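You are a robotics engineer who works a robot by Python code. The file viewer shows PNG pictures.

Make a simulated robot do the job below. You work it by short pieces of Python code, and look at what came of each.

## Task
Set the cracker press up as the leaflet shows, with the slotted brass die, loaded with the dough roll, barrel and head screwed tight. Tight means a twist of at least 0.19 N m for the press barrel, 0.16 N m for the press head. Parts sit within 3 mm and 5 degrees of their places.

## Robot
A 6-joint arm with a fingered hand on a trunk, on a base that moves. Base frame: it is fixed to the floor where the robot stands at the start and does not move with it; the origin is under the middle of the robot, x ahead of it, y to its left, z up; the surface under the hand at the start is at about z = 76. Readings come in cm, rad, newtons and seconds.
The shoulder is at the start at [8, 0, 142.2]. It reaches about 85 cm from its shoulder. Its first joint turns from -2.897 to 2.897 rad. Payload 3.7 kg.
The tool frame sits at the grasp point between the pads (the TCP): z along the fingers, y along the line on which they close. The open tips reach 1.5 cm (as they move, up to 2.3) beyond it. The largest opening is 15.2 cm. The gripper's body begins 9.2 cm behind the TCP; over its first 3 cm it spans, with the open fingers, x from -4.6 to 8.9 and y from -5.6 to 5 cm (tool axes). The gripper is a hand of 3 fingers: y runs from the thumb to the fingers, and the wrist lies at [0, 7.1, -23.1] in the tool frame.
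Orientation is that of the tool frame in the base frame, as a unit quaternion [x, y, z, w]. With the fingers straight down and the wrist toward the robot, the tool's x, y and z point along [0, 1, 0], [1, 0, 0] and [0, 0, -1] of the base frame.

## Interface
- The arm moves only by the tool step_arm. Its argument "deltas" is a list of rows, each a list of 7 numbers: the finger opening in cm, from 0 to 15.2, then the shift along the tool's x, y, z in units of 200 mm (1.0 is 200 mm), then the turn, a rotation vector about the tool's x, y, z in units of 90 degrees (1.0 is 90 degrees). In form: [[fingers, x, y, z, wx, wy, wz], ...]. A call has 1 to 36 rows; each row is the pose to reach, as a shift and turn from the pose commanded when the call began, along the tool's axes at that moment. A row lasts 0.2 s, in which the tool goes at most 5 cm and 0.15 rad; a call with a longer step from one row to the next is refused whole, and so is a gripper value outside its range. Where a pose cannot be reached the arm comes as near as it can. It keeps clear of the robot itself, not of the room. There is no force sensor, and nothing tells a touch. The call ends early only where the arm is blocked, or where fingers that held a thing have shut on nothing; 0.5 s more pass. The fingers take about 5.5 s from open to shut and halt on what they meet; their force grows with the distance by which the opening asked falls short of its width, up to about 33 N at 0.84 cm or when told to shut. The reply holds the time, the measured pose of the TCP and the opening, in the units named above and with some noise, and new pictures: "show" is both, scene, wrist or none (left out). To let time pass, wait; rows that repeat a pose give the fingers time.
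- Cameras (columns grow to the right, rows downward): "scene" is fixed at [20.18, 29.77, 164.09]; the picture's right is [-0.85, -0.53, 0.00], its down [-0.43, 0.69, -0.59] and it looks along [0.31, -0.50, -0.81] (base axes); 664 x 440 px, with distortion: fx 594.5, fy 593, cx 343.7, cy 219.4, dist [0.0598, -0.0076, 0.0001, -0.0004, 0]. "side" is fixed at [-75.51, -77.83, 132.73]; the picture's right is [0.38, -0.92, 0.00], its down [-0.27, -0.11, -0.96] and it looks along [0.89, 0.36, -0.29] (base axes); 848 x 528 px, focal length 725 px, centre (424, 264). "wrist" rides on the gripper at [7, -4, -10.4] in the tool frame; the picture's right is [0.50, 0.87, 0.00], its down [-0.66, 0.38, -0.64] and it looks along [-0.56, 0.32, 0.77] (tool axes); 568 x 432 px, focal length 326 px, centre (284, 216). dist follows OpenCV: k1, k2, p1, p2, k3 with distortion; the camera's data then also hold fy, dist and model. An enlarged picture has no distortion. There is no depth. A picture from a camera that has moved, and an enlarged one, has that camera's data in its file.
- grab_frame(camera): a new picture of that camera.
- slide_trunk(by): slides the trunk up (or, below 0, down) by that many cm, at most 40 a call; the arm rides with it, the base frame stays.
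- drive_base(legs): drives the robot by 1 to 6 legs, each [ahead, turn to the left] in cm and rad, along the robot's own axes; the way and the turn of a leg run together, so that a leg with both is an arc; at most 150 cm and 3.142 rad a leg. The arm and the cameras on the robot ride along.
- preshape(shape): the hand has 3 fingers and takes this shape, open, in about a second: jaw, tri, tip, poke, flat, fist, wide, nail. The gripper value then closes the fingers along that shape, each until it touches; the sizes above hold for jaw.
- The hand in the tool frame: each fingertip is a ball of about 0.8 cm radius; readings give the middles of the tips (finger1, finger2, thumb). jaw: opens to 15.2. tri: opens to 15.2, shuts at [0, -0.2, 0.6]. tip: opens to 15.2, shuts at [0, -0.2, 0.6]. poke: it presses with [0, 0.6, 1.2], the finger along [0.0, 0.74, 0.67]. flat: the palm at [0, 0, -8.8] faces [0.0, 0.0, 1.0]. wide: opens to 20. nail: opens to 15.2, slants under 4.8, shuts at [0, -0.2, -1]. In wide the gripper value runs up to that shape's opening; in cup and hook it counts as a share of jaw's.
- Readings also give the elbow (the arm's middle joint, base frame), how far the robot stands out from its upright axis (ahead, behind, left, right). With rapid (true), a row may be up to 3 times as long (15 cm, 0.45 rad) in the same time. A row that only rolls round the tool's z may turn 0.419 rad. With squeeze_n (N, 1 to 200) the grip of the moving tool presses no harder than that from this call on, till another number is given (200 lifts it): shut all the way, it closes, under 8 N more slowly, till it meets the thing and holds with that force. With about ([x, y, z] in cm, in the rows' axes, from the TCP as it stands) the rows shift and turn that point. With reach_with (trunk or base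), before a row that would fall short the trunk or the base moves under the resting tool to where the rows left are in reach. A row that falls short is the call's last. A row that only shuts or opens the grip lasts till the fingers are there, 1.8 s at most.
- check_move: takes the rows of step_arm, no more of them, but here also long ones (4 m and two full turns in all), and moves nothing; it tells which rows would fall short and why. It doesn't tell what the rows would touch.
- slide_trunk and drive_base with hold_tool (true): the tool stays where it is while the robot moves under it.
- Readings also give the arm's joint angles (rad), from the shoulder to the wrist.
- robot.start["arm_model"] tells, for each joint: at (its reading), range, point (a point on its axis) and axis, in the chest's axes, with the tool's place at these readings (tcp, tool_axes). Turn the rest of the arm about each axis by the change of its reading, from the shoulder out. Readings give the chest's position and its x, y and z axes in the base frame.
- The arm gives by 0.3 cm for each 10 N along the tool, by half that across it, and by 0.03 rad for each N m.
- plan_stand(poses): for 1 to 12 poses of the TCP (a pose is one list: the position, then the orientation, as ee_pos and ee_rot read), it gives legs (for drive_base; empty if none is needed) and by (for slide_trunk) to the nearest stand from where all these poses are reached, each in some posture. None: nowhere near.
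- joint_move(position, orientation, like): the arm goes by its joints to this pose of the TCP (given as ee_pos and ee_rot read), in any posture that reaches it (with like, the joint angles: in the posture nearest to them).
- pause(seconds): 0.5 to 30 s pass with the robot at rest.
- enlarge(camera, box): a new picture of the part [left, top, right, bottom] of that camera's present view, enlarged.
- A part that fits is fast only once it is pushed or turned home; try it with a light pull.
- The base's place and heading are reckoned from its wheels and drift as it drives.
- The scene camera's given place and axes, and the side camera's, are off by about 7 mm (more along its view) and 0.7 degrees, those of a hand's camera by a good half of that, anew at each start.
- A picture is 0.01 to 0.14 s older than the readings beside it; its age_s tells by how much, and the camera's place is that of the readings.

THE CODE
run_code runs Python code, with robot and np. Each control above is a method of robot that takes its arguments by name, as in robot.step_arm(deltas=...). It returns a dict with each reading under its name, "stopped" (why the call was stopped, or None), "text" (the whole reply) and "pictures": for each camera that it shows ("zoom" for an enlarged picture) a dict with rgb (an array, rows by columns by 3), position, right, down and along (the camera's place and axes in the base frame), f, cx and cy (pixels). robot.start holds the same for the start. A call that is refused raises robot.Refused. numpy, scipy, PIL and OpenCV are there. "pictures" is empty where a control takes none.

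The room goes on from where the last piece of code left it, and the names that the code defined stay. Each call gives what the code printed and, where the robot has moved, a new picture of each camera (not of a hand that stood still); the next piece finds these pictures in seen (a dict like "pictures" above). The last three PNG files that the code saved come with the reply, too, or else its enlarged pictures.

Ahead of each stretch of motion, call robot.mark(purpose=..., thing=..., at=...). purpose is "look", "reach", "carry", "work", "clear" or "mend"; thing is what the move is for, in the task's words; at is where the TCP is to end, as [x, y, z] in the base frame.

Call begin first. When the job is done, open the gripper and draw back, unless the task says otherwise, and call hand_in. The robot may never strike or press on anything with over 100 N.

Request:
begin()

```text
The code runs in /workdir/runs/start0.
time: 0.0
ee_pos: [48.14, -36.0, 107.08]
ee_rot: [0.707, 0.707, 0.0, 0.001]
grip_width: 15.17
shape: jaw
fingertips: [[7.3, 4.21, 0.63], [-7.33, 4.21, 0.64], [-0.07, -8.44, 0.55]]
joint angles: [0.651, 1.353, 0.0, 0.04, -0.433, -1.946, -0.696]
elbow: [35.24, -20.6, 138.35]
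trunk travel left (down, up): [-78.3, 5.7]
robot x, y, heading: [-0.01, 0.07, -0.001]
stands out: [61.3, 26.8, 30.4, 44.4]
chest position: [0.06, -0.1, 142.27]
chest axes: [[1.0, 0.0, 0.0], [0.0, 1.0, 0.0001], [0.0, -0.0001, 1.0]]
at 0 s; pictures: scene, wrist, side
```

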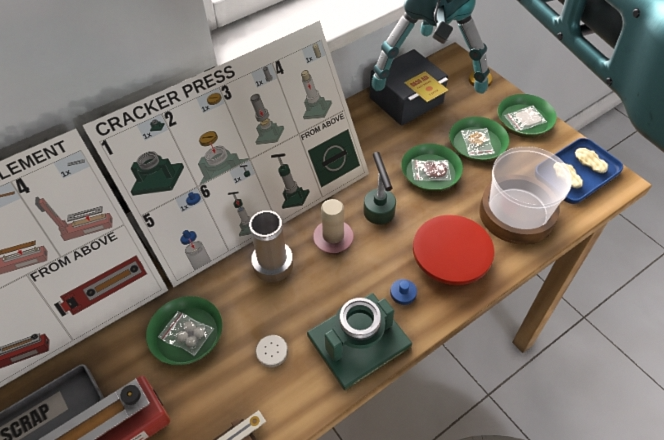

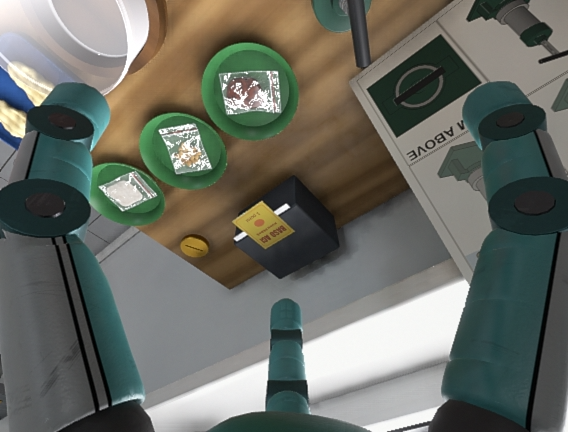

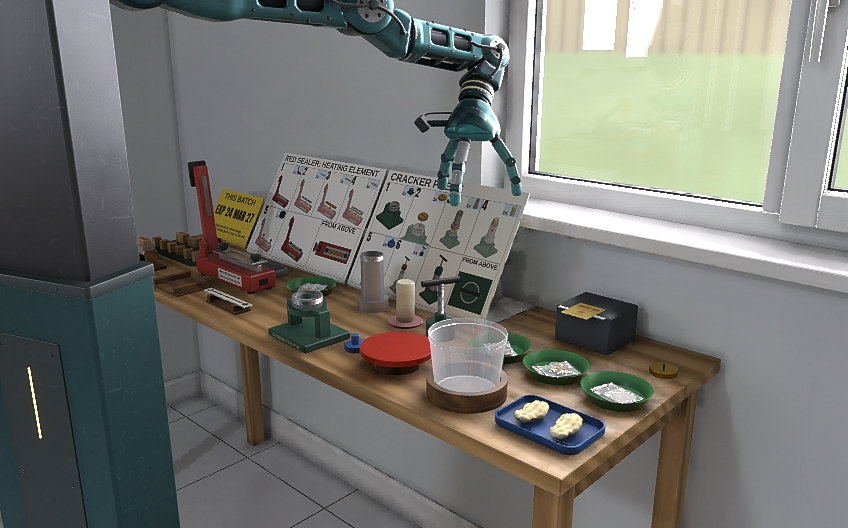

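```python
from PIL import Image
import cv2
print(robot.start.keys())
print(robot.start['arm_model'])
for k,v in robot.start['pictures'].items():
    print(k,{a:b for a,b in v.items() if a!='rgb'})
def zoom(cam,box,name=None):
    r=robot.enlarge(camera=cam,box=box)
    p=r['pictures']['zoom']
    if name: Image.fromarray(p['rgb']).save(name)
    return p
z1=zoom('scene',[80,60,240,200],'z1.png')
z2=zoom('scene',[210,10,380,160],'z2.png')
z3=zoom('scene',[130,120,380,300],'z3.png')
print(z1['rgb'].shape,{a:b for a,b in z1.items() if a!='rgb'})
```

```text
dict_keys(['stopped', 'text', 'time', 'ee_pos', 'ee_rot', 'grip_width', 'shape', 'fingertips', 'joint angles', 'elbow', 'trunk travel left (down, up)', 'robot x, y, heading', 'stands out', 'chest position', 'chest axes', 'pictures', 'arm_model'])
{'at': [0.65136, 1.35246, 0.0, 0.03997, -0.43232, -1.94691, -0.69639], 'range': [[-2.86234, 2.86234], [-1.15192, 2.16421], [0.0, 0.0], [0.03491, 2.56563], [-2.86234, 2.86234], [-2.00713, 0.95993], [-3.00197, 3.00197]], 'point': [[7.99, 0.02, 9.83], [7.99, 0.02, 0.01], [15.94, -6.04, -2.21], [35.1, -20.64, -3.96], [41.16, -25.26, -8.9], [55.08, -35.88, -12.06], [50.58, -35.88, -17.42]], 'axis': [[0.0, -0.0001, -1.0], [-0.6063, -0.7953, 0.0001], [0.0, 0.0, 0.0], [-0.6063, -0.7953, 0.0001], [0.7826, -0.5967, -0.1774], [-0.4913, -0.7671, 0.4125], [-0.6429, -0.0001, -0.7659]], 'slides': [False, False, False, False, False, False, False], 'tcp': [48.01, -35.88, -35.11], 'tool_axes': [[0.0, 1.0, -0.0001], [1.0, 0.0, -0.0002], [-0.0002, -0.0001, -1.0]]}
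scene {'position': array([ 20.18,  29.77, 164.09]), 'right': array([-0.8485, -0.5292,  0.    ]), 'down': array([-0.4289,  0.6876, -0.5859]), 'along': array([ 0.3101, -0.4971, -0.8104]), 'f': 594.5, 'cx': 343.7, 'cy': 219.4, 'fy': 593.0, 'dist': array([ 0.0598, -0.0076,  0.0001, -0.0004,  0.    ]), 'model': 'radial', 'age_s': 0.072}
wrist {'position': array([ 44.01, -29.04, 117.47]), 'right': array([ 0.8652,  0.5013, -0.0011]), 'down': array([ 0.3848, -0.6627,  0.6425]), 'along': array([ 0.3213, -0.5563, -0.7664]), 'f': 326.3, 'cx': 284.0, 'cy': 216.0, 'age_s': 0.041}
side {'position': array([-75.51, -77.83, 132.73]), 'right': array([ 0.3805, -0.9248,  0.    ]), 'down': array([-0.268 , -0.1103, -0.9571]), 'along': array([ 0.8851,  0.3641, -0.2898]), 'f': 725.3, 'cx': 424.0, 'cy': 264.0, 'age_s': 0.08}
(441, 664, 3) {'position': array([ 20.18,  29.77, 164.09]), 'right': array([-0.8485, -0.5292,  0.    ]), 'down': array([-0.4289,  0.6876, -0.5859]), 'along': array([ 0.3101, -0.4971, -0.8104]), 'f': 1876.3, 'cx': 905.7, 'cy': 501.2, 'age_s': 0.072}
at 0 s; pictures: z1.png, z2.png, z3.png
```

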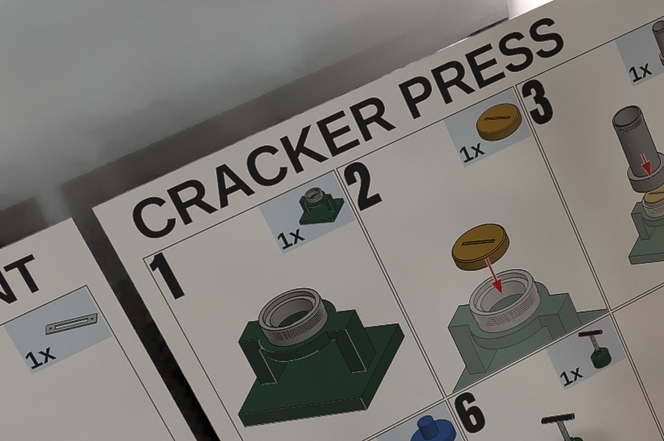

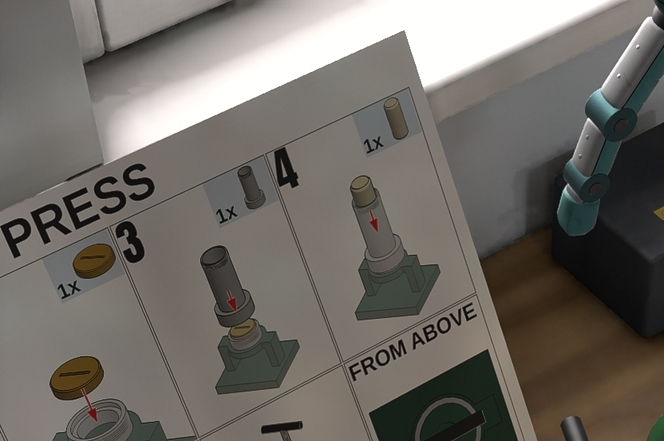

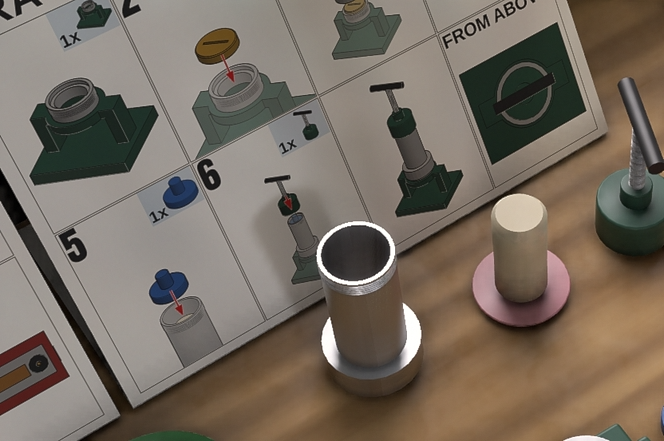

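```python
z1=zoom('scene',[300,270,430,395],'z1.png')
z2=zoom('scene',[300,140,420,265],'z2.png')
z3=zoom('side',[260,240,480,370],'z3.png')
```

```text
at 0 s; pictures: z1.png, z2.png, z3.png
```

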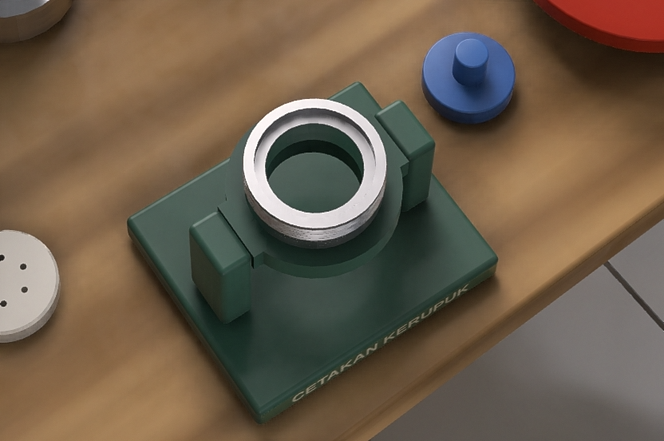

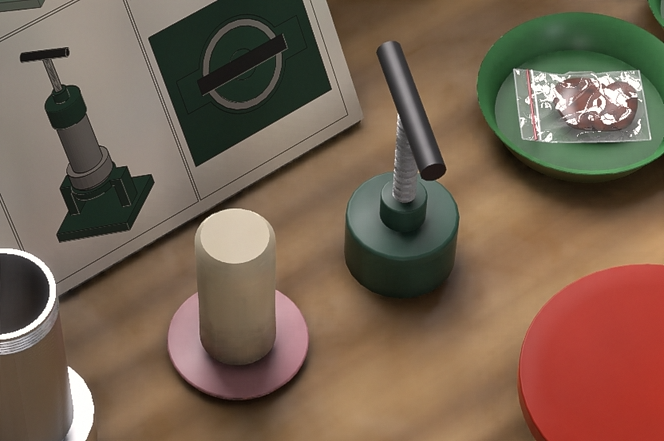

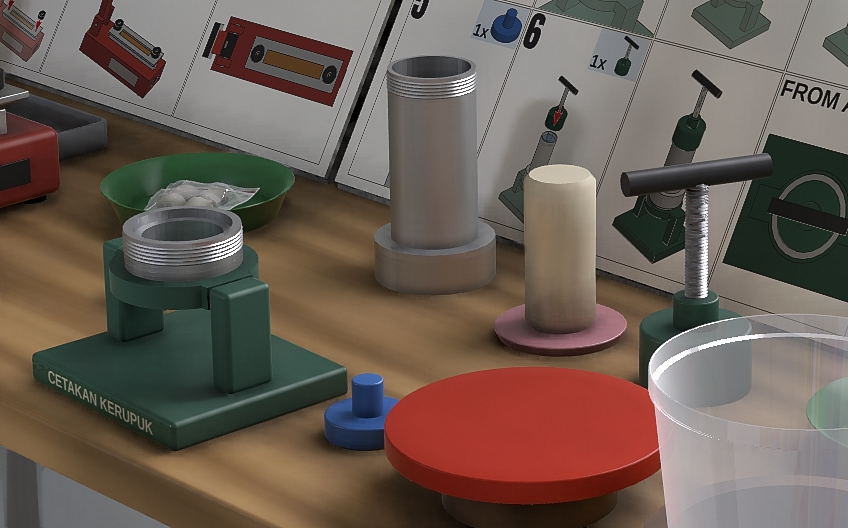

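```python
z4=zoom('side',[610,330,730,410],'z4.png')
z5=zoom('wrist',[150,210,250,290],'z5.png')
z6=zoom('side',[370,180,530,320],'z6.png')
```

```text
at 0 s; pictures: z4.png, z5.png, z6.png
```

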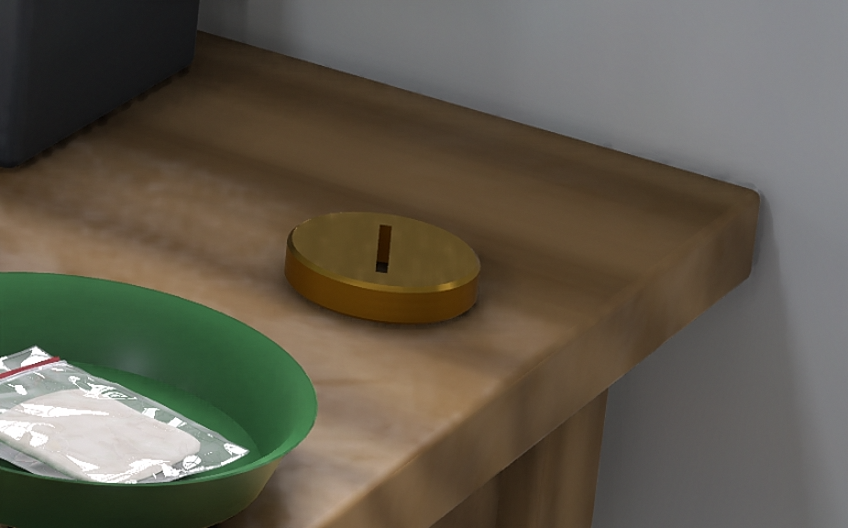

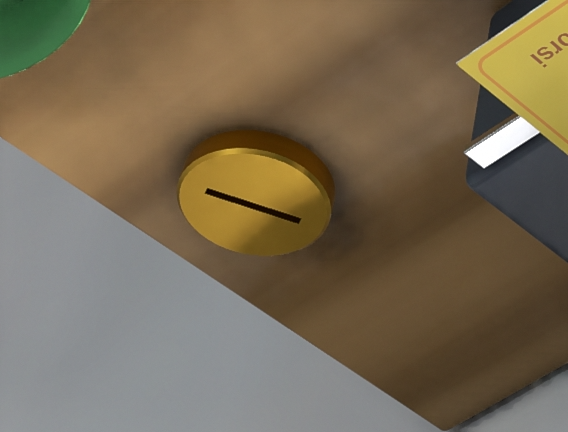

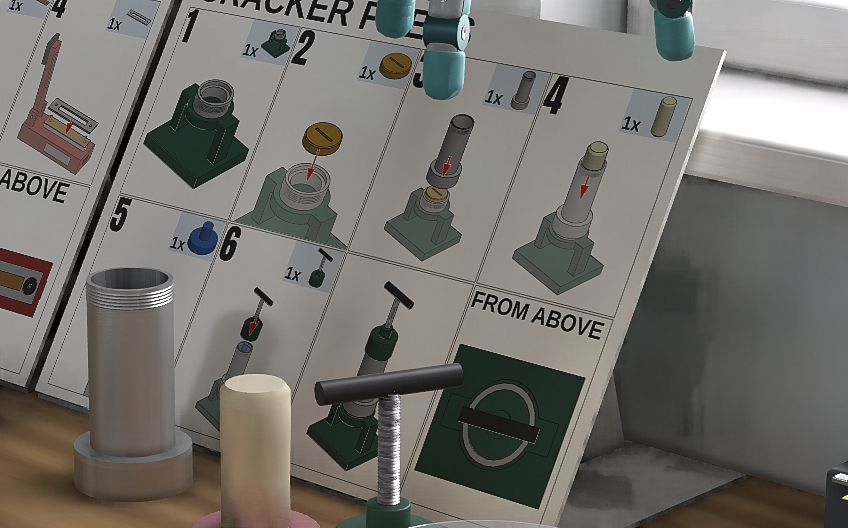

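```python
a=zoom('scene',[170,115,280,188],'z1.png')
b=zoom('scene',[255,130,365,215],'z2.png')
c=zoom('scene',[160,175,280,275],'z3.png')
```

```text
at 0 s; pictures: z1.png, z2.png, z3.png
```

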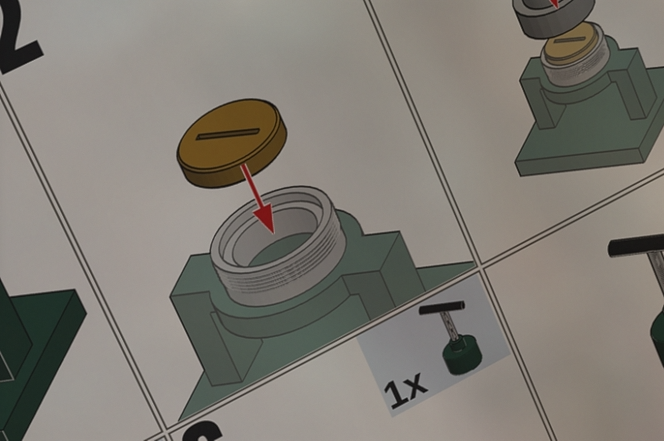

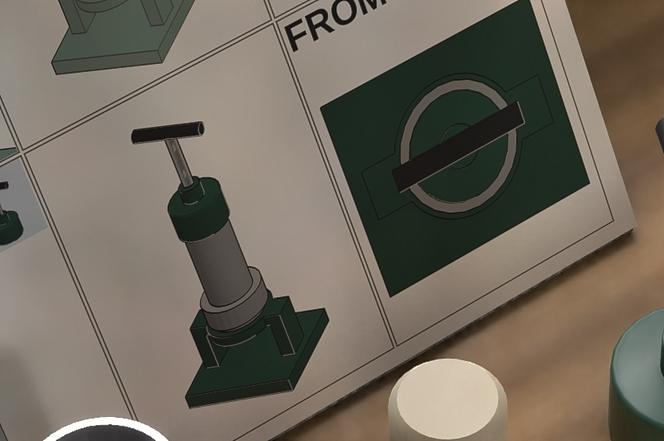

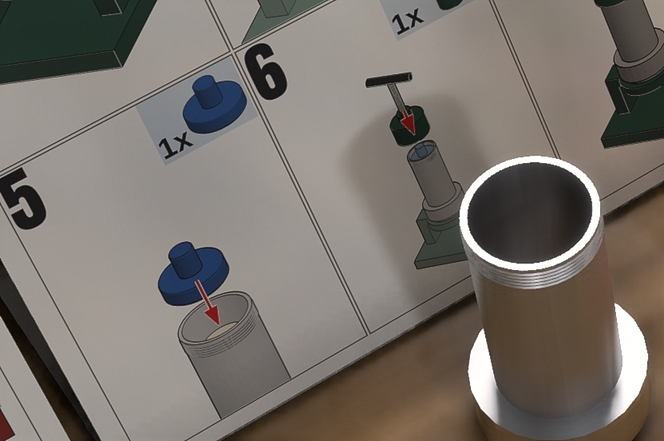

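```python
from scipy.spatial.transform import Rotation as Rot
from scipy.optimize import least_squares
from PIL import ImageDraw
np.set_printoptions(precision=3,suppress=True,linewidth=160)
def camR(p):
    R=np.array([p['right'],p['down'],p['along']],float).T
    u,s,vt=np.linalg.svd(R); return u@vt
def ray_c(p,uv):
    uv=np.array(uv,float).reshape(-1,2)
    if 'dist' in p and p['dist'] is not None:
        K=np.array([[p['f'],0,p['cx']],[0,p.get('fy',p['f']),p['cy']],[0,0,1]])
        xy=cv2.undistortPoints(uv.reshape(-1,1,2),K,np.array(p['dist'])).reshape(-1,2)
    else:
        xy=(uv-[p['cx'],p['cy']])/p['f']
    d=np.c_[xy,np.ones(len(xy))]
    return d
def ray(p,uv):
    d=ray_c(p,uv)@camR(p).T
    return np.array(p['position'],float), d/np.linalg.norm(d,axis=1,keepdims=True)
def onz(p,uv,z):
    o,d=ray(p,uv); return (o+d*((z-o[2])/d[:,2:3])).squeeze()
def proj(p,X):
    X=np.array(X,float).reshape(-1,3)
    c=(X-p['position'])@camR(p)
    if 'dist' in p and p['dist'] is not None:
        K=np.array([[p['f'],0,p['cx']],[0,p.get('fy',p['f']),p['cy']],[0,0,1]])
        return cv2.projectPoints(c,np.zeros(3),np.zeros(3),K,np.array(p['dist']))[0].reshape(-1,2).squeeze()
    return (c[:,:2]/c[:,2:3]*p['f']+[p['cx'],p['cy']]).squeeze()
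def tri(obs):
    A=np.zeros((3,3));b=np.zeros(3);L=[]
    for p,uv in obs:
        o,d=ray(p,uv);d=d[0];M=np.eye(3)-np.outer(d,d);A+=M;b+=M@o;L.append((o,M))
    X=np.linalg.solve(A,b)
    return X,[round(float(np.linalg.norm(M@(X-o))),2) for o,M in L]
P0=robot.start['pictures']
def zoomat(cam,X,name=None,mag=6,ref=None):
    p=ref if ref is not None else P0[cam]
    H,W=p['rgb'].shape[:2]
    u,v=proj(p,X); w=W/mag/2;h=H/mag/2
    u=min(max(u,w),W-w);v=min(max(v,h),H-h)
    return zoom(cam,[int(round(u-w)),int(round(v-h)),int(round(u+w)),int(round(v+h))],name)
print('ring',tri([(P0['scene'],(360,316)),(P0['side'],(307,297))]))
print('barrel top',tri([(P0['scene'],(265,224)),(P0['side'],(372,255))]))
print('dough top',tri([(P0['scene'],(332,207)),(P0['side'],(405,282))]))
print('piston top',tri([(P0['scene'],(404,284)),(P0['side'],(355,336))]))
print('die',tri([(z4,(384,247)),(z5,(253,205))]))
s_st=zoomat('scene',[44,-10,82],'z1.png',5)
d_st=zoomat('side',[44,-10,81],'z2.png',6)
```

```text
ring (array([39.387, -5.412, 85.236]), [0.43, 0.43])
barrel top (array([59.337, -9.723, 88.793]), [0.55, 0.55])
dough top (array([ 53.589, -20.027,  85.677]), [0.57, 0.57])
piston top (array([ 37.65 , -16.704,  79.454]), [0.43, 0.43])
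die (array([ 50.906, -72.322,  77.353]), [0.02, 0.02])
at 0 s; pictures: z1.png, z2.png
```

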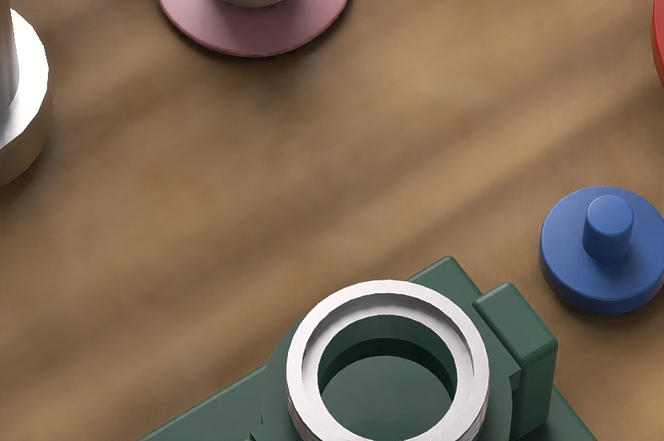

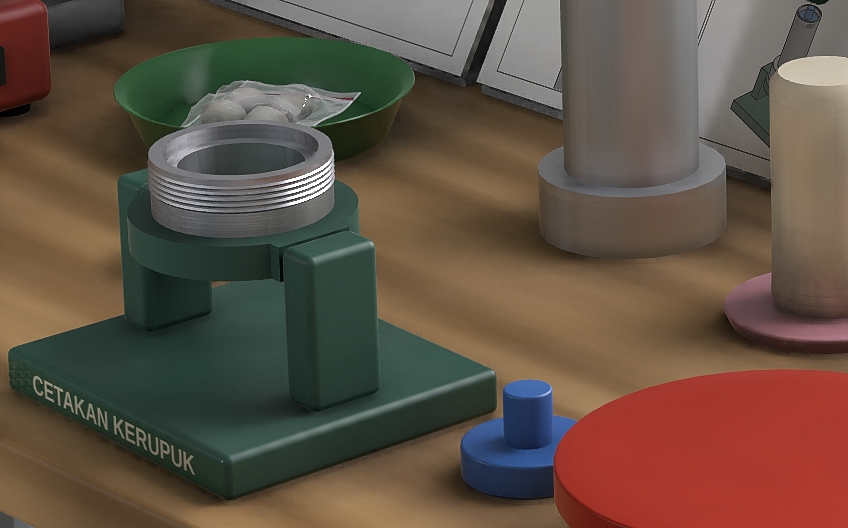

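```python
st=robot.start
def pose(r): return np.array(r['ee_pos'],float),Rot.from_quat(r['ee_rot']).as_matrix()
def tips(r):
    p,R=pose(r); return p+np.array(r['fingertips'])@R.T
print(tips(st))
print(proj(P0['scene'],tips(st)),proj(P0['side'],tips(st)),proj(P0['wrist'],tips(st)))
s_tip=zoom('scene',[365,25,505,118],'z1.png')
d_tip=zoom('side',[405,135,546,223],'z2.png')
print(proj(s_tip,tips(st)),proj(d_tip,tips(st)))
Image.fromarray(P0['wrist']['rgb']).resize((1136,864),Image.LANCZOS).save('z3.png')
```

```text
[[ 52.351 -28.701 106.446]
 [ 52.351 -43.331 106.456]
 [ 39.701 -36.071 106.518]]
[[369.064  79.056]
 [416.98   24.935]
 [471.612  80.406]] [[440.801 188.013]
 [515.063 193.696]
 [454.314 203.575]] [[504.699  93.782]
 [285.112 311.9  ]
 [ 67.619  95.433]]
[[ 20.109 254.214]
 [246.27    0.097]
 [505.287 262.176]] [[215.813 318.057]
 [661.406 352.155]
 [296.893 411.434]]
at 0 s; pictures: z1.png, z2.png, z3.png
```

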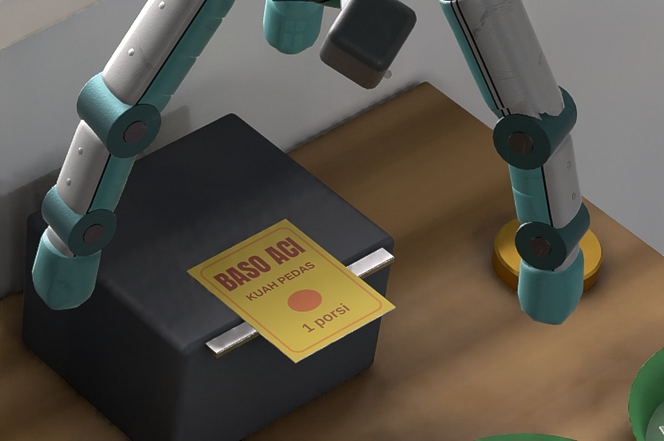

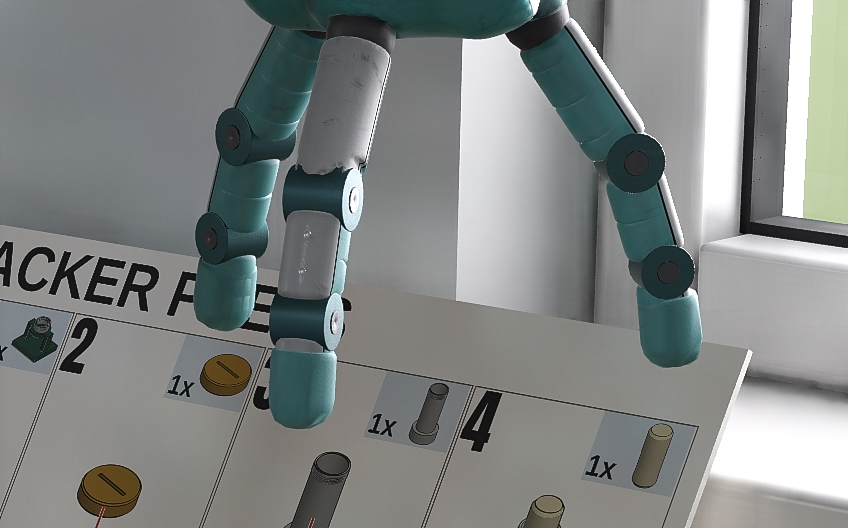

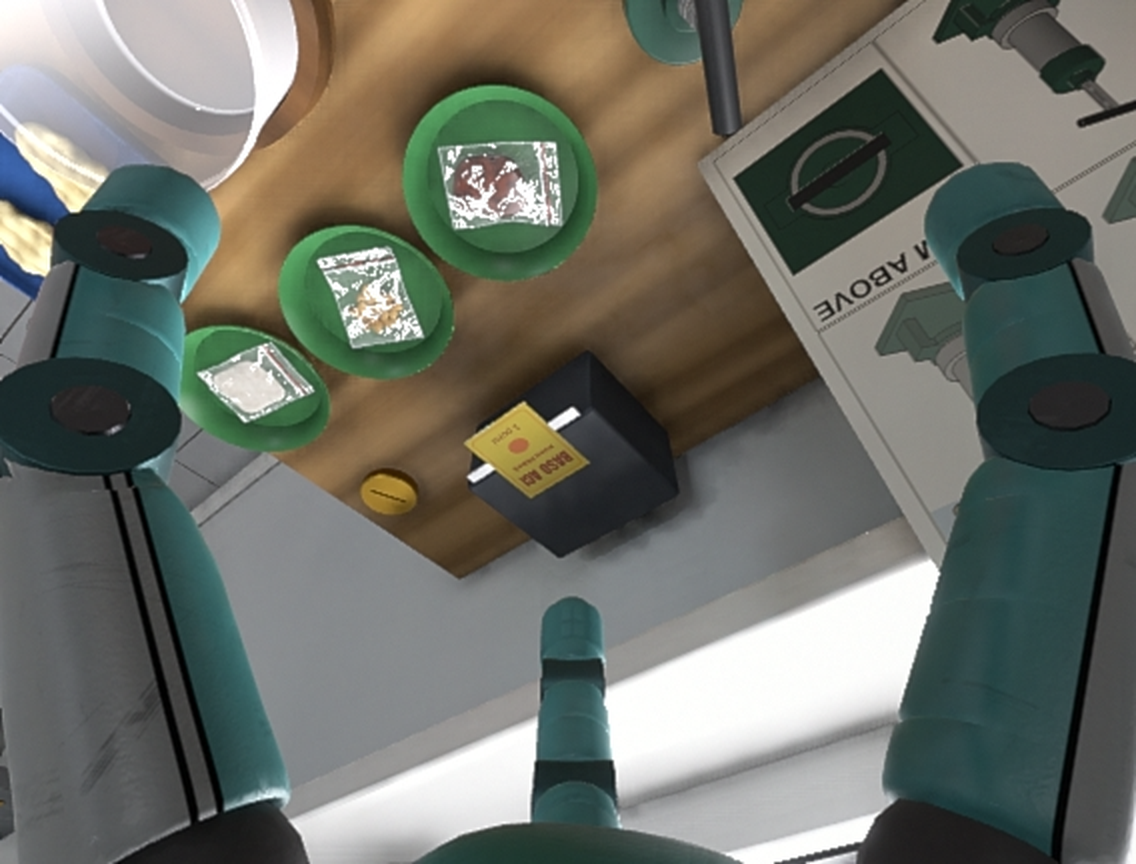

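```python
AM=st['arm_model']
q0=np.array(AM['at']);QR=np.array(AM['range']);PT=np.array(AM['point']);AX=np.array(AM['axis'])
T0p=np.array(AM['tcp']);T0R=np.array(AM['tool_axes']).T
act=[0,1,3,4,5,6]
def fk(q,full=False):
    R=np.eye(3);t=np.zeros(3);pts=[];axs=[]
    for i in act:
        pts.append(R@PT[i]+t);axs.append(R@AX[i])
        Ri=cv2.Rodrigues(AX[i]/np.linalg.norm(AX[i])*(q[i]-q0[i]))[0]
        t=t+R@(PT[i]-Ri@PT[i]);R=R@Ri
    if full: return R@T0p+t,R@T0R,np.array(pts),np.array(axs)
    return R@T0p+t,R@T0R
RD=np.array([[0,1,0],[1,0,0],[0,0,-1.]])
def Ryaw(deg): return Rot.from_euler('z',deg,degrees=True).as_matrix()@RD
def ik(p,R,q,it=60):
    q=np.array(q,float)
    for k in range(it):
        pp,RR,pts,axs=fk(q,True)
        e=np.r_[(p-pp)/30,Rot.from_matrix(R@RR.T).as_rotvec()]
        if np.linalg.norm(e)<1e-4: return q,True
        J=np.r_[np.cross(axs,pp-pts).T/30,axs.T]
        dq=J.T@np.linalg.solve(J@J.T+1e-4*np.eye(6),e)
        dq*=min(1,0.3/np.abs(dq).max())
        q[act]+=dq;q=np.clip(q,QR[:,0],QR[:,1])
    return q,False
print(fk(q0,True))
rng=np.random.default_rng(0)
def allik(p,R,n=25):
    S=[]
    for k in range(n):
        q,ok=ik(p,R,q0 if k==0 else rng.uniform(QR[:,0],QR[:,1]))
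        if ok and not any(np.abs(q-s).max()<0.05 for s in S): S.append(q)
    return S
for ch in [142.27,132,122]:
    print('chest',ch)
    for yaw in range(-180,180,30):
        S=allik(np.array([39.5,-5.5,97-ch]),Ryaw(yaw),14)
        print(yaw,[np.round(s[act],2).tolist() for s in S])
```

```text
(array([ 48.01, -35.88, -35.11]), array([[ 0.,  1., -0.],
       [ 1.,  0., -0.],
       [-0., -0., -1.]]), array([[  7.99,   0.02,   9.83],
       [  7.99,   0.02,   0.01],
       [ 35.1 , -20.64,  -3.96],
       [ 41.16, -25.26,  -8.9 ],
       [ 55.08, -35.88, -12.06],
       [ 50.58, -35.88, -17.42]]), array([[ 0.   , -0.   , -1.   ],
       [-0.606, -0.795,  0.   ],
       [-0.606, -0.795,  0.   ],
       [ 0.783, -0.597, -0.177],
       [-0.491, -0.767,  0.412],
       [-0.643, -0.   , -0.766]]))
chest 142.27
-180 [[0.22, -0.06, 2.24, 0.14, -1.49, 2.96]]
-150 [[0.34, -0.0, 2.18, 0.51, -1.66, 2.46]]
-120 [[0.39, 0.09, 2.06, 0.75, -1.93, 2.06]]
-90 []
-60 []
-30 []
0 []
30 []
60 []
90 []
120 [[-0.02, 0.03, 2.14, -0.61, -1.75, -2.31]]
150 [[0.08, -0.04, 2.22, -0.28, -1.53, -2.78]]
chest 132
-180 []
-150 []
-120 []
-90 []
-60 []
-30 []
0 []
30 []
60 []
90 []
120 []
150 [[0.08, 0.18, 2.45, -0.3, -1.96, -2.91]]
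chest 122
-180 []
-150 []
-120 []
-90 []
-60 []
-30 []
0 []
30 []
60 []
90 []
120 []
150 []
at 0 s; pictures: none, as the robot has not moved
```

```python
import time
def yawrange(p,step=5):
    # p in chest frame; sweep from radial+180
    az=np.degrees(np.arctan2(p[1],p[0]-8))
    out=[]
    for y0,seed in((az+180,[-np.radians(az),0.3,0,1.6,0,-1.2,2.9]),(az,[-np.radians(az),1,0,0.5,0,-1.9,0])):
        res=[]
        for sg in(1,-1):
            q=np.array(seed,float)
            if y0!=az: q[6]*=-sg
            ok_list=[]
            for d in range(0,181,step):
                q2,ok=ik(p,Ryaw(y0+sg*d),q,30)
                if ok: q=q2;ok_list.append(sg*d)
            res.append((ok_list[0],ok_list[-1],len(ok_list)) if ok_list else None)
        out.append(res)
    return out
t=time.time()
for dz in[-70,-62,-55,-50,-45,-40,-35]:
    for r in[25,32,40,48,55,62,68]:
        print(dz,r,yawrange(np.array([8+r,0,dz]),10))
print(time.time()-t)
```

```text
-70 25 [[(150, 180, 4), (-150, -180, 4)], [(0, 170, 18), (0, -170, 18)]]
-70 32 [[(150, 150, 1), (-150, -150, 1)], [(30, 170, 15), (-30, -170, 15)]]
-70 40 [[None, None], [(110, 170, 7), (-110, -170, 7)]]
-70 48 [[None, None], [None, None]]
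-70 55 [[None, None], [None, None]]
-70 62 [[None, None], [None, None]]
-70 68 [[None, None], [None, None]]
-62 25 [[None, None], [(60, 170, 12), (-60, -170, 12)]]
-62 32 [[None, None], [(50, 170, 13), (-50, -170, 13)]]
-62 40 [[None, None], [(30, 170, 15), (-30, -170, 15)]]
-62 48 [[None, None], [(120, 170, 6), (-120, -170, 6)]]
-62 55 [[None, None], [None, None]]
-62 62 [[None, None], [None, None]]
-62 68 [[None, None], [None, None]]
-55 25 [[None, None], [(90, 170, 9), (-90, -170, 9)]]
-55 32 [[None, None], [(80, 170, 10), (-80, -170, 10)]]
-55 40 [[None, None], [(70, 170, 11), (-70, -170, 11)]]
-55 48 [[None, None], [(70, 170, 11), (-70, -170, 11)]]
-55 55 [[None, None], [(130, 170, 5), (-130, -170, 5)]]
-55 62 [[None, None], [None, None]]
-55 68 [[None, None], [None, None]]
-50 25 [[None, None], [(100, 170, 8), (-100, -170, 8)]]
-50 32 [[None, None], [(90, 170, 9), (-90, -170, 9)]]
-50 40 [[None, None], [(80, 170, 10), (-80, -170, 10)]]
-50 48 [[None, None], [(30, 170, 15), (-30, -170, 15)]]
-50 55 [[None, None], [(100, 100, 1), (-100, -100, 1)]]
-50 62 [[None, None], [None, None]]
-50 68 [[None, None], [None, None]]
-45 25 [[None, None], [(110, 170, 7), (-110, -170, 7)]]
-45 32 [[None, None], [(110, 170, 7), (-110, -170, 7)]]
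-45 40 [[None, None], [(100, 170, 8), (-100, -170, 8)]]
-45 48 [[None, None], [(80, 170, 10), (-80, -170, 10)]]
-45 55 [[None, None], [(110, 170, 7), (-110, -170, 7)]]
-45 62 [[None, None], [(150, 170, 3), (-150, -170, 3)]]
-45 68 [[None, None], [None, None]]
-40 25 [[None, None], [(130, 160, 4), (-130, -160, 4)]]
-40 32 [[None, None], [(120, 170, 6), (-120, -170, 6)]]
-40 40 [[None, None], [(110, 170, 7), (-110, -170, 7)]]
-40 48 [[None, None], [(90, 170, 9), (-90, -170, 9)]]
-40 55 [[None, None], [(90, 170, 9), (-90, -170, 9)]]
-40 62 [[None, None], [(140, 170, 4), (-140, -170, 4)]]
-40 68 [[None, None], [None, None]]
-35 25 [[None, None], [None, None]]
-35 32 [[None, None], [(150, 160, 2), (-150, -160, 2)]]
-35 40 [[None, None], [(130, 160, 4), (-130, -160, 4)]]
-35 48 [[None, None], [(110, 170, 7), (-110, -170, 7)]]
-35 55 [[None, None], [(80, 170, 10), (-80, -170, 10)]]
-35 62 [[None, None], [(150, 170, 3), (-150, -170, 3)]]
-35 68 [[None, None], [None, None]]
16.61674451828003
at 0 s; pictures: none, as the robot has not moved
```

```python
w_box=zoom('wrist',[220,165,350,285],'z1.png')
w_lf=zoom('wrist',[330,10,500,180],'z2.png')
d_box=zoom('side',[530,280,671,368],'z3.png')
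s_lf=b
```

```text
at 0 s; pictures: z1.png, z2.png, z3.png
```

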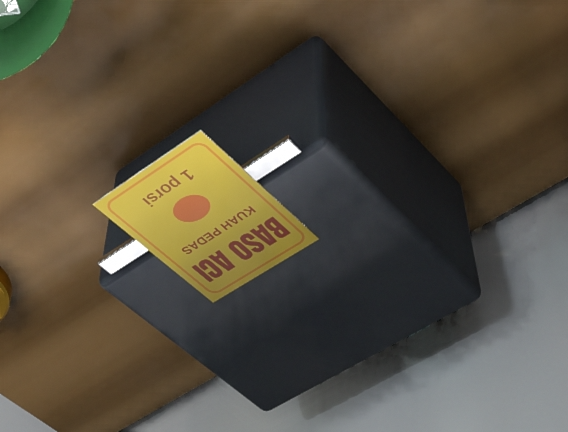

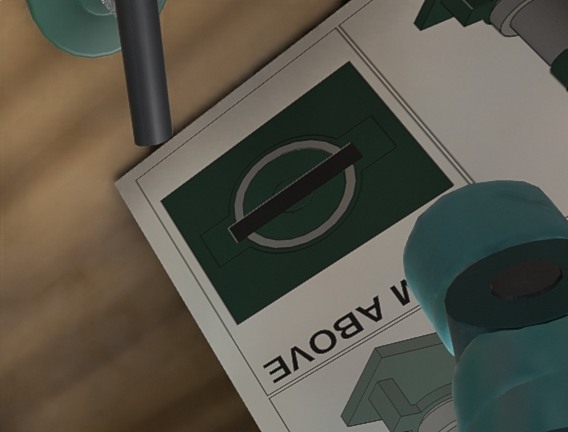

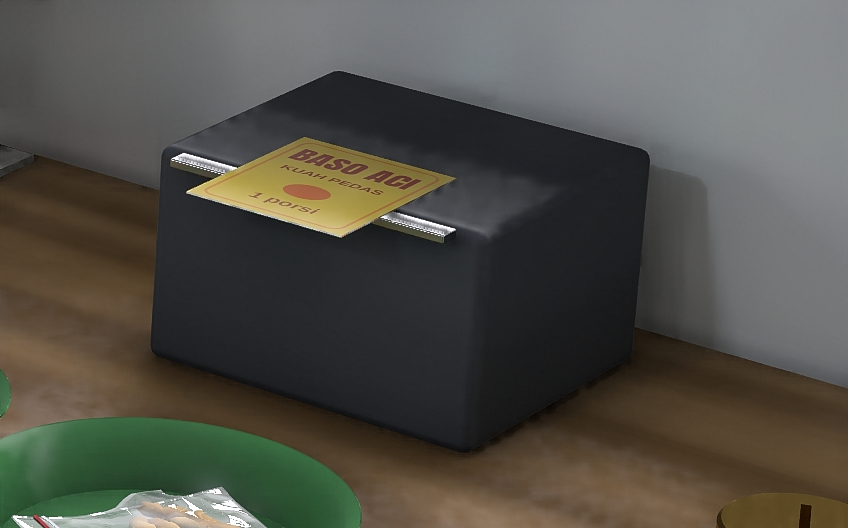

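```python
d_lf=zoom('side',[400,245,541,333],'z4.png')
s_st=zoom('scene',[300,285,450,392],'z5.png')
d_ba=zoom('side',[320,243,461,331],'z6.png')
```

```text
at 0 s; pictures: z4.png, z5.png, z6.png
```

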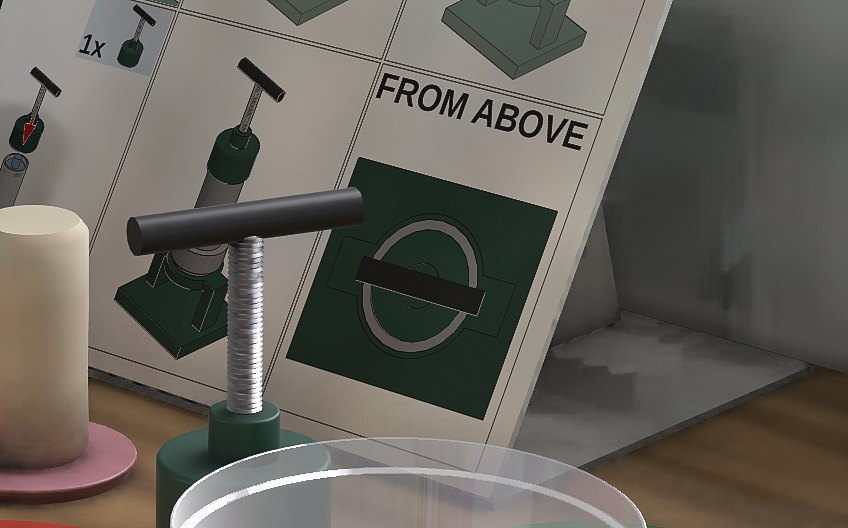

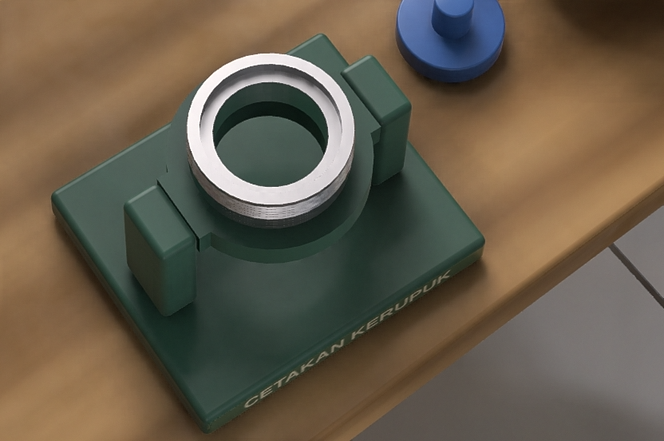

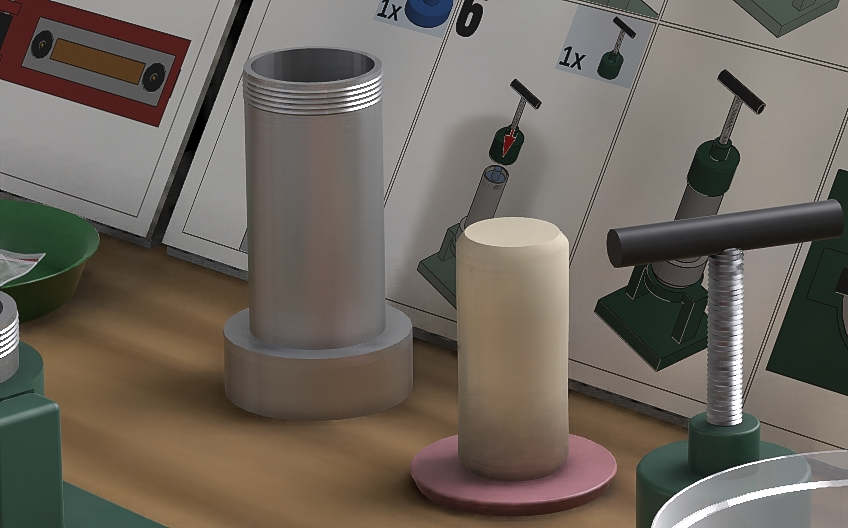

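```python
S,D,W='scene','side','wrist'
LM={
'cA':[(S,s_tip,(187,270)),(W,w_box,(319,239)),(D,d_box,(304,137))],
'cB':[(S,s_tip,(286,219)),(W,w_box,(213,302)),(D,d_box,(457,178))],
'cC':[(S,s_tip,(396,308)),(W,w_box,(92,204)),(D,d_box,(342,237))],
'cD':[(S,s_tip,(297,362)),(W,w_box,(201,130)),(D,d_box,(186,192))],
'gTL':[(S,s_lf,(320,106)),(D,d_lf,(359,157))],
'gBL':[(S,s_lf,(391,297)),(D,d_lf,(286,357)),(W,w_lf,(349,61))],
'gBR':[(S,s_lf,(590,184)),(D,d_lf,(485,420)),(W,w_lf,(161,201))],
'gTR':[(D,d_lf,(558,211)),(W,w_lf,(238,324))],
'die':[(D,z4,(384,247)),(W,z5,(253,206))],
'ring':[(S,s_st,(271,129)),(D,d_st,(241,149))],
'barrel':[(S,c,(530,213)),(D,d_ba,(313,64.5))],
'dough':[(S,z2,(235.5,236)),(D,d_ba,(513,232))],
'piston':[(S,z1,(471,54)),(D,d_st,(528,387))],
'hend':[(S,z2,(433,172)),(D,d_ba,(614,248))],
}
s_ba=c;s_do=z2;s_pi=z1;d_die=z4;w_die=z5
TP=tips(st)
KN=[(S,s_tip,(62,283),TP[0]),(S,s_tip,(292,28),TP[1]),(S,s_tip,(551,295),TP[2]),
    (D,d_tip,(223,305),TP[0]),(D,d_tip,(671,340),TP[1]),(D,d_tip,(302,400),TP[2])]
def corr(p,x):
    q=dict(p);R=Rot.from_rotvec(x[3:]).as_matrix()@camR(p)
    q['position']=np.array(p['position'])+x[:3];q['right'],q['down'],q['along']=R.T
    return q
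names=list(LM)
def res(x):
    C={S:x[:6],D:x[6:12],W:x[12:18]};r=[]
    for k,s in((S,1),(D,1),(W,.6)): r+=list(C[k][:3]/(.5*s))+list(C[k][3:]/(.008*s))
    for i,n in enumerate(names):
        X=x[18+3*i:21+3*i]
        for k,p,uv in LM[n]: r+=list((proj(corr(p,C[k]),X)-uv)/1.2)
    for k,p,uv,X in KN: r+=list((proj(corr(p,C[k]),X)-uv)/4)
    return np.array(r)
x0=np.r_[np.zeros(18),np.concatenate([tri([(p,uv) for k,p,uv in LM[n]])[0] for n in names])]
sol=least_squares(res,x0);x=sol.x
CC={S:x[:6],D:x[6:12],W:x[12:18]}
print(CC,sol.cost);print(np.round(sol.fun[18:],1))
XL={n:x[18+3*i:21+3*i] for i,n in enumerate(names)}
for n in XL: print(n,XL[n])
cs=lambda p:corr(p,CC[S]);cd=lambda p:corr(p,CC[D])
print('table corner',tri([(cs(s_tip),(428,82)),(cd(z4),(760,192))]))
print('stand corners',tri([(cs(s_st),(207,432)),(cd(d_st),(10,387))]),tri([(cs(s_st),(482,262)),(cd(d_st),(230,497))]))
```

```text
{'scene': array([ 0.396, -0.083,  0.214, -0.003, -0.004,  0.014]), 'side': array([ 0.309,  0.156, -0.027, -0.005,  0.001,  0.002]), 'wrist': array([-0.239,  0.373,  0.348,  0.003, -0.001, -0.002])} 8.739652211644797
[-0.1  0.6 -0.1  0.1  0.2 -0.3  0.  -0.3  0.   0.4 -0.3  0.4  0.3 -0.5  0.3 -0.4 -0.   0.1 -0.6  0.3 -0.6 -0.3  0.4 -0.4  0.   0.6  0.4 -0.4  0.2 -0.   0.3
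  0.1  0.4 -0.2 -0.  -0.7 -0.4  0.5  0.1 -0.1 -0.3  0.1 -0.   0.3 -0.1  0.1 -0.   0.1  0.   0.2  0.1 -0.1 -0.  -0.5 -0.4  0.3 -0.  -0.1 -0.   0.   0.   0.2
  0.1 -0.1  0.   0.6  0.3 -0.3  0.4 -0.5 -0.1  0.  -0.4 -0.5 -0.5 -0.  -0.8  0.3  0.  -0.2]
cA [ 60.78  -55.032  83.692]
cB [ 58.83  -60.263  83.678]
cC [ 52.291 -57.814  83.651]
cD [ 54.232 -52.557  83.688]
gTL [ 65.545 -28.035  85.466]
gBL [ 61.916 -26.695  78.832]
gBR [ 58.795 -35.159  78.795]
gTR [ 62.339 -36.459  85.474]
die [ 50.7   -72.236  77.28 ]
ring [40.369 -5.32  85.084]
barrel [60.534 -9.498 88.545]
dough [ 54.879 -19.93   85.262]
piston [ 38.731 -16.631  79.117]
hend [ 48.052 -26.548  87.691]
table corner (array([ 61.418, -81.63 ,  76.043]), [0.05, 0.05])
stand corners (array([37.999,  2.572, 76.305]), [0.09, 0.09]) (array([32.893, -8.891, 76.275]), [0.11, 0.11])
at 0 s; pictures: none, as the robot has not moved
```

```python
def wid(p,a,b,z): return round(float(np.linalg.norm(onz(p,a,z)-onz(p,b,z))),2)
def zat(p,uv,xy,r=0):
    # height at which the ray passes the near side (r) of a vertical cylinder at xy
    o,d=ray(p,uv);d=d[0];h=np.linalg.norm(d[:2]);s=(np.array(xy[:2])-o[:2])@d[:2]/h-r
    return round(float(o[2]+d[2]*s/h),2)
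print('ring OD',wid(cs(s_st),(187,131),(355,127),85.08),'recess',wid(cs(s_st),(200,131),(342,127),85.08),'hole',wid(cs(s_st),(213,135),(328,133),84.7))
print('ring OD side',wid(cd(d_st),(148,151),(333,148),85.08),'recess',wid(cd(d_st),(163,150),(319,148),85.08))
print('ring bottom',zat(cd(d_st),(243,237),XL['ring'],2.95),'ledge far',zat(cd(d_st),(241,143),XL['ring'],-2.0))
print('die D',wid(cd(d_die),(286,243),(481,266),77.2),'bottom',zat(cd(d_die),(380,323),XL['die'],2.3),'top',zat(cd(d_die),(382,285),XL['die'],2.2))
print('barrel OD',wid(cd(d_ba),(244,65),(382,64),88.5),'ID',wid(cd(d_ba),(251,65),(375,64),88.5),'tube',wid(cd(d_ba),(247,200),(384,199),84),'collar',wid(cd(d_ba),(223,330),(412,327),78.6))
print('collar top',zat(cd(d_ba),(318,358),XL['barrel'],3.4),'bottom',zat(cd(d_ba),(318,418),XL['barrel'],3.4),'thread low',zat(cd(d_ba),(314,115),XL['barrel'],2.5))
print('barrel ID scene',wid(cs(s_ba),(468,218),(593,208),88.5),wid(cs(s_ba),(460,218),(602,208),88.5))
print('dough D',wid(cd(d_ba),(457,300),(569,300),83),'bottom',zat(cd(d_ba),(513,479),XL['dough'],1.8))
print('piston D',wid(cs(s_pi),(422,76),(516,70),77.2),'stem',wid(cd(d_st),(503,400),(552,399),78.8),'disc top',zat(cd(d_st),(529,470),XL['piston'],2.1),'bottom',zat(cd(d_st),(529,498),XL['piston'],2.1))
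h1=onz(cs(s_do),(388,48),87.69);print('handle',XL['hend'],h1,np.linalg.norm(h1-XL['hend']),(h1+XL['hend'])/2)
print('boss top',tri([(cs(s_do),(404,196)),(cd(d_lf),(245,410))]))
HD=tri([(cs(s_do),(404,196)),(cd(d_lf),(245,410))])[0]
print('cap D',wid(cd(d_lf),(157,455),(332,455),80),'cap top',zat(cd(d_lf),(245,451),HD,0),'boss D',wid(cd(d_lf),(209,412),(280,412),81.5),'rod',wid(cd(d_lf),(228,300),(263,300),85))
print('handle top/bot',zat(cd(d_lf),(246,202),HD),zat(cd(d_lf),(246,238),HD))
print('table front edge',onz(cs(P0[S]),[(652,186),(500,302),(330,424)],76))
print('stand posts',onz(cs(s_st),[(160,220),(376,88)],82.8),tri([(cs(s_st),(376,88)),(cd(d_st),(330,244))]))
print('stand base',onz(cs(s_st),[(52,195),(205,423),(485,241),(322,33)],77.5))
print('box',onz(cs(s_tip),[(394,240),(233,114),(188,350)],83.5))
print('leg',onz(cs(P0[S]),(524,350),0),onz(cd(P0[D]),(255,444),0))
print('leaflet top',tri([(cs(P0[S]),(320,21)),(cd(P0[D]),(529,194))]),tri([(cs(P0[S]),(82,124)),(cd(P0[D]),(389,169))]))
print('tub',tri([(cs(P0[S]),(531,178)),(cd(P0[D]),(467,331))]))
```

```text
ring OD 5.99 recess 5.07 hole 4.11
ring OD side 6.04 recess 5.1
ring bottom 83.1 ledge far 84.59
die D 5.02 bottom 76.09 top 77.15
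barrel OD 5.0 ID 4.49 tube 4.94 collar 6.94
collar top 78.49 bottom 76.17 thread low 87.4
barrel ID scene 4.45 5.06
dough D 3.86 bottom 76.85
piston D 4.46 stem 1.56 disc top 77.15 bottom 76.19
handle [ 48.052 -26.548  87.691] [ 53.907 -32.195  87.69 ] 8.134538208604265 [ 50.98  -29.372  87.691]
boss top (array([ 50.924, -29.332,  81.06 ]), [0.02, 0.02])
cap D 5.76 cap top 79.62 boss D 2.33 rod 1.15
handle top/bot 88.33 87.09
table front edge [[ 10.861 -62.444  76.   ]
 [ 24.523 -24.148  76.   ]
 [ 37.197   7.832  76.   ]]
stand posts [[42.388 -1.124 82.8  ]
 [38.557 -9.868 82.8  ]] (array([38.476, -9.709, 83.074]), [0.03, 0.03])
stand base [[ 47.865  -1.754  77.5  ]
 [ 38.066   2.63   77.5  ]
 [ 32.964  -9.069  77.5  ]
 [ 42.795 -13.4    77.5  ]]
box [[ 54.364 -61.735  83.5  ]
 [ 64.254 -65.437  83.5  ]
 [ 58.439 -50.988  83.5  ]]
leg [ 15.643 -59.644   0.   ] [106.67   59.878   0.   ]
leaflet top (array([ 71.006, -41.095, 102.412]), [0.02, 0.02]) (array([ 85.665,  -2.014, 102.751]), [0.06, 0.06])
tub (array([ 29.445, -42.047,  87.286]), [0.23, 0.23])
at 0 s; pictures: none, as the robot has not moved
```

```python
e1=zoom('scene',[330,300,664,440],'z1.png')
e2=zoom('side',[0,250,440,528],'z2.png')
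e3=zoom('side',[490,150,848,400],'z3.png')
for z in(0,15,25,35): print(z,onz(cs(P0[S]),[(470,439),(500,434),(530,439)],z).round(1).tolist())
def PQ(p,yaw): return list(map(float,p))+Rot.from_matrix(Ryaw(yaw)).as_quat().tolist()
for yd,yb,ys in[(120,170,170),(110,-160,-170),(130,180,150),(100,150,150)]:
    r=robot.plan_stand(poses=[PQ([50.7,-72.2,77.4],yd),PQ([60.5,-9.5,86],yb),PQ([40.4,-5.3,93],ys),PQ([40.4,-5.3,86],ys)])
    print(yd,yb,ys,r['text'] if isinstance(r,dict) else r)
for yd in(100,110,120,130,140,150,160):
    r=robot.plan_stand(poses=[PQ([50.7,-72.2,77.4],yd)])
    print(yd,r['text'] if isinstance(r,dict) else r)
```

```text
0 [[17.9, -28.0, 0.0], [11.8, -33.6, 0.0], [4.6, -36.8, 0.0]]
15 [[18.2, -22.8, 15.0], [12.6, -27.8, 15.0], [6.1, -30.7, 15.0]]
25 [[18.3, -19.3, 25.0], [13.1, -24.0, 25.0], [7.1, -26.7, 25.0]]
35 [[18.5, -15.7, 35.0], [13.7, -20.1, 35.0], [8.0, -22.6, 35.0]]
120 170 170 legs: [[0.0, -1.326], [30.92, 0.0], [0.0, 1.326]]
by: -10.0
110 -160 -170 legs: [[0.0, -1.326], [30.92, 0.0], [0.0, 1.065]]
by: -10.0
130 180 150 legs: [[0.0, -1.326], [30.92, 0.0], [0.0, 0.279]]
by: -10.0
100 150 150 legs: None
by: None
100 legs: [[0.0, -0.785], [31.82, 0.0], [0.0, 0.785]]
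by: -30.0
110 legs: [[0.0, -1.326], [30.92, 0.0], [0.0, 1.326]]
by: -40.0
120 legs: [[0.0, -0.785], [31.82, 0.0], [0.0, 0.785]]
by: -30.0
130 legs: [[0.0, -0.785], [31.82, 0.0], [0.0, 0.785]]
by: -30.0
140 legs: [[0.0, -0.785], [31.82, 0.0], [0.0, 0.785]]
by: -30.0
150 legs: [[0.0, -1.326], [30.92, 0.0], [0.0, 1.326]]
by: -40.0
160 legs: [[0.0, -1.326], [30.92, 0.0], [0.0, 1.326]]
by: -40.0
at 0 s; pictures: scene, wrist, side, z1.png, z2.png, z3.png
```

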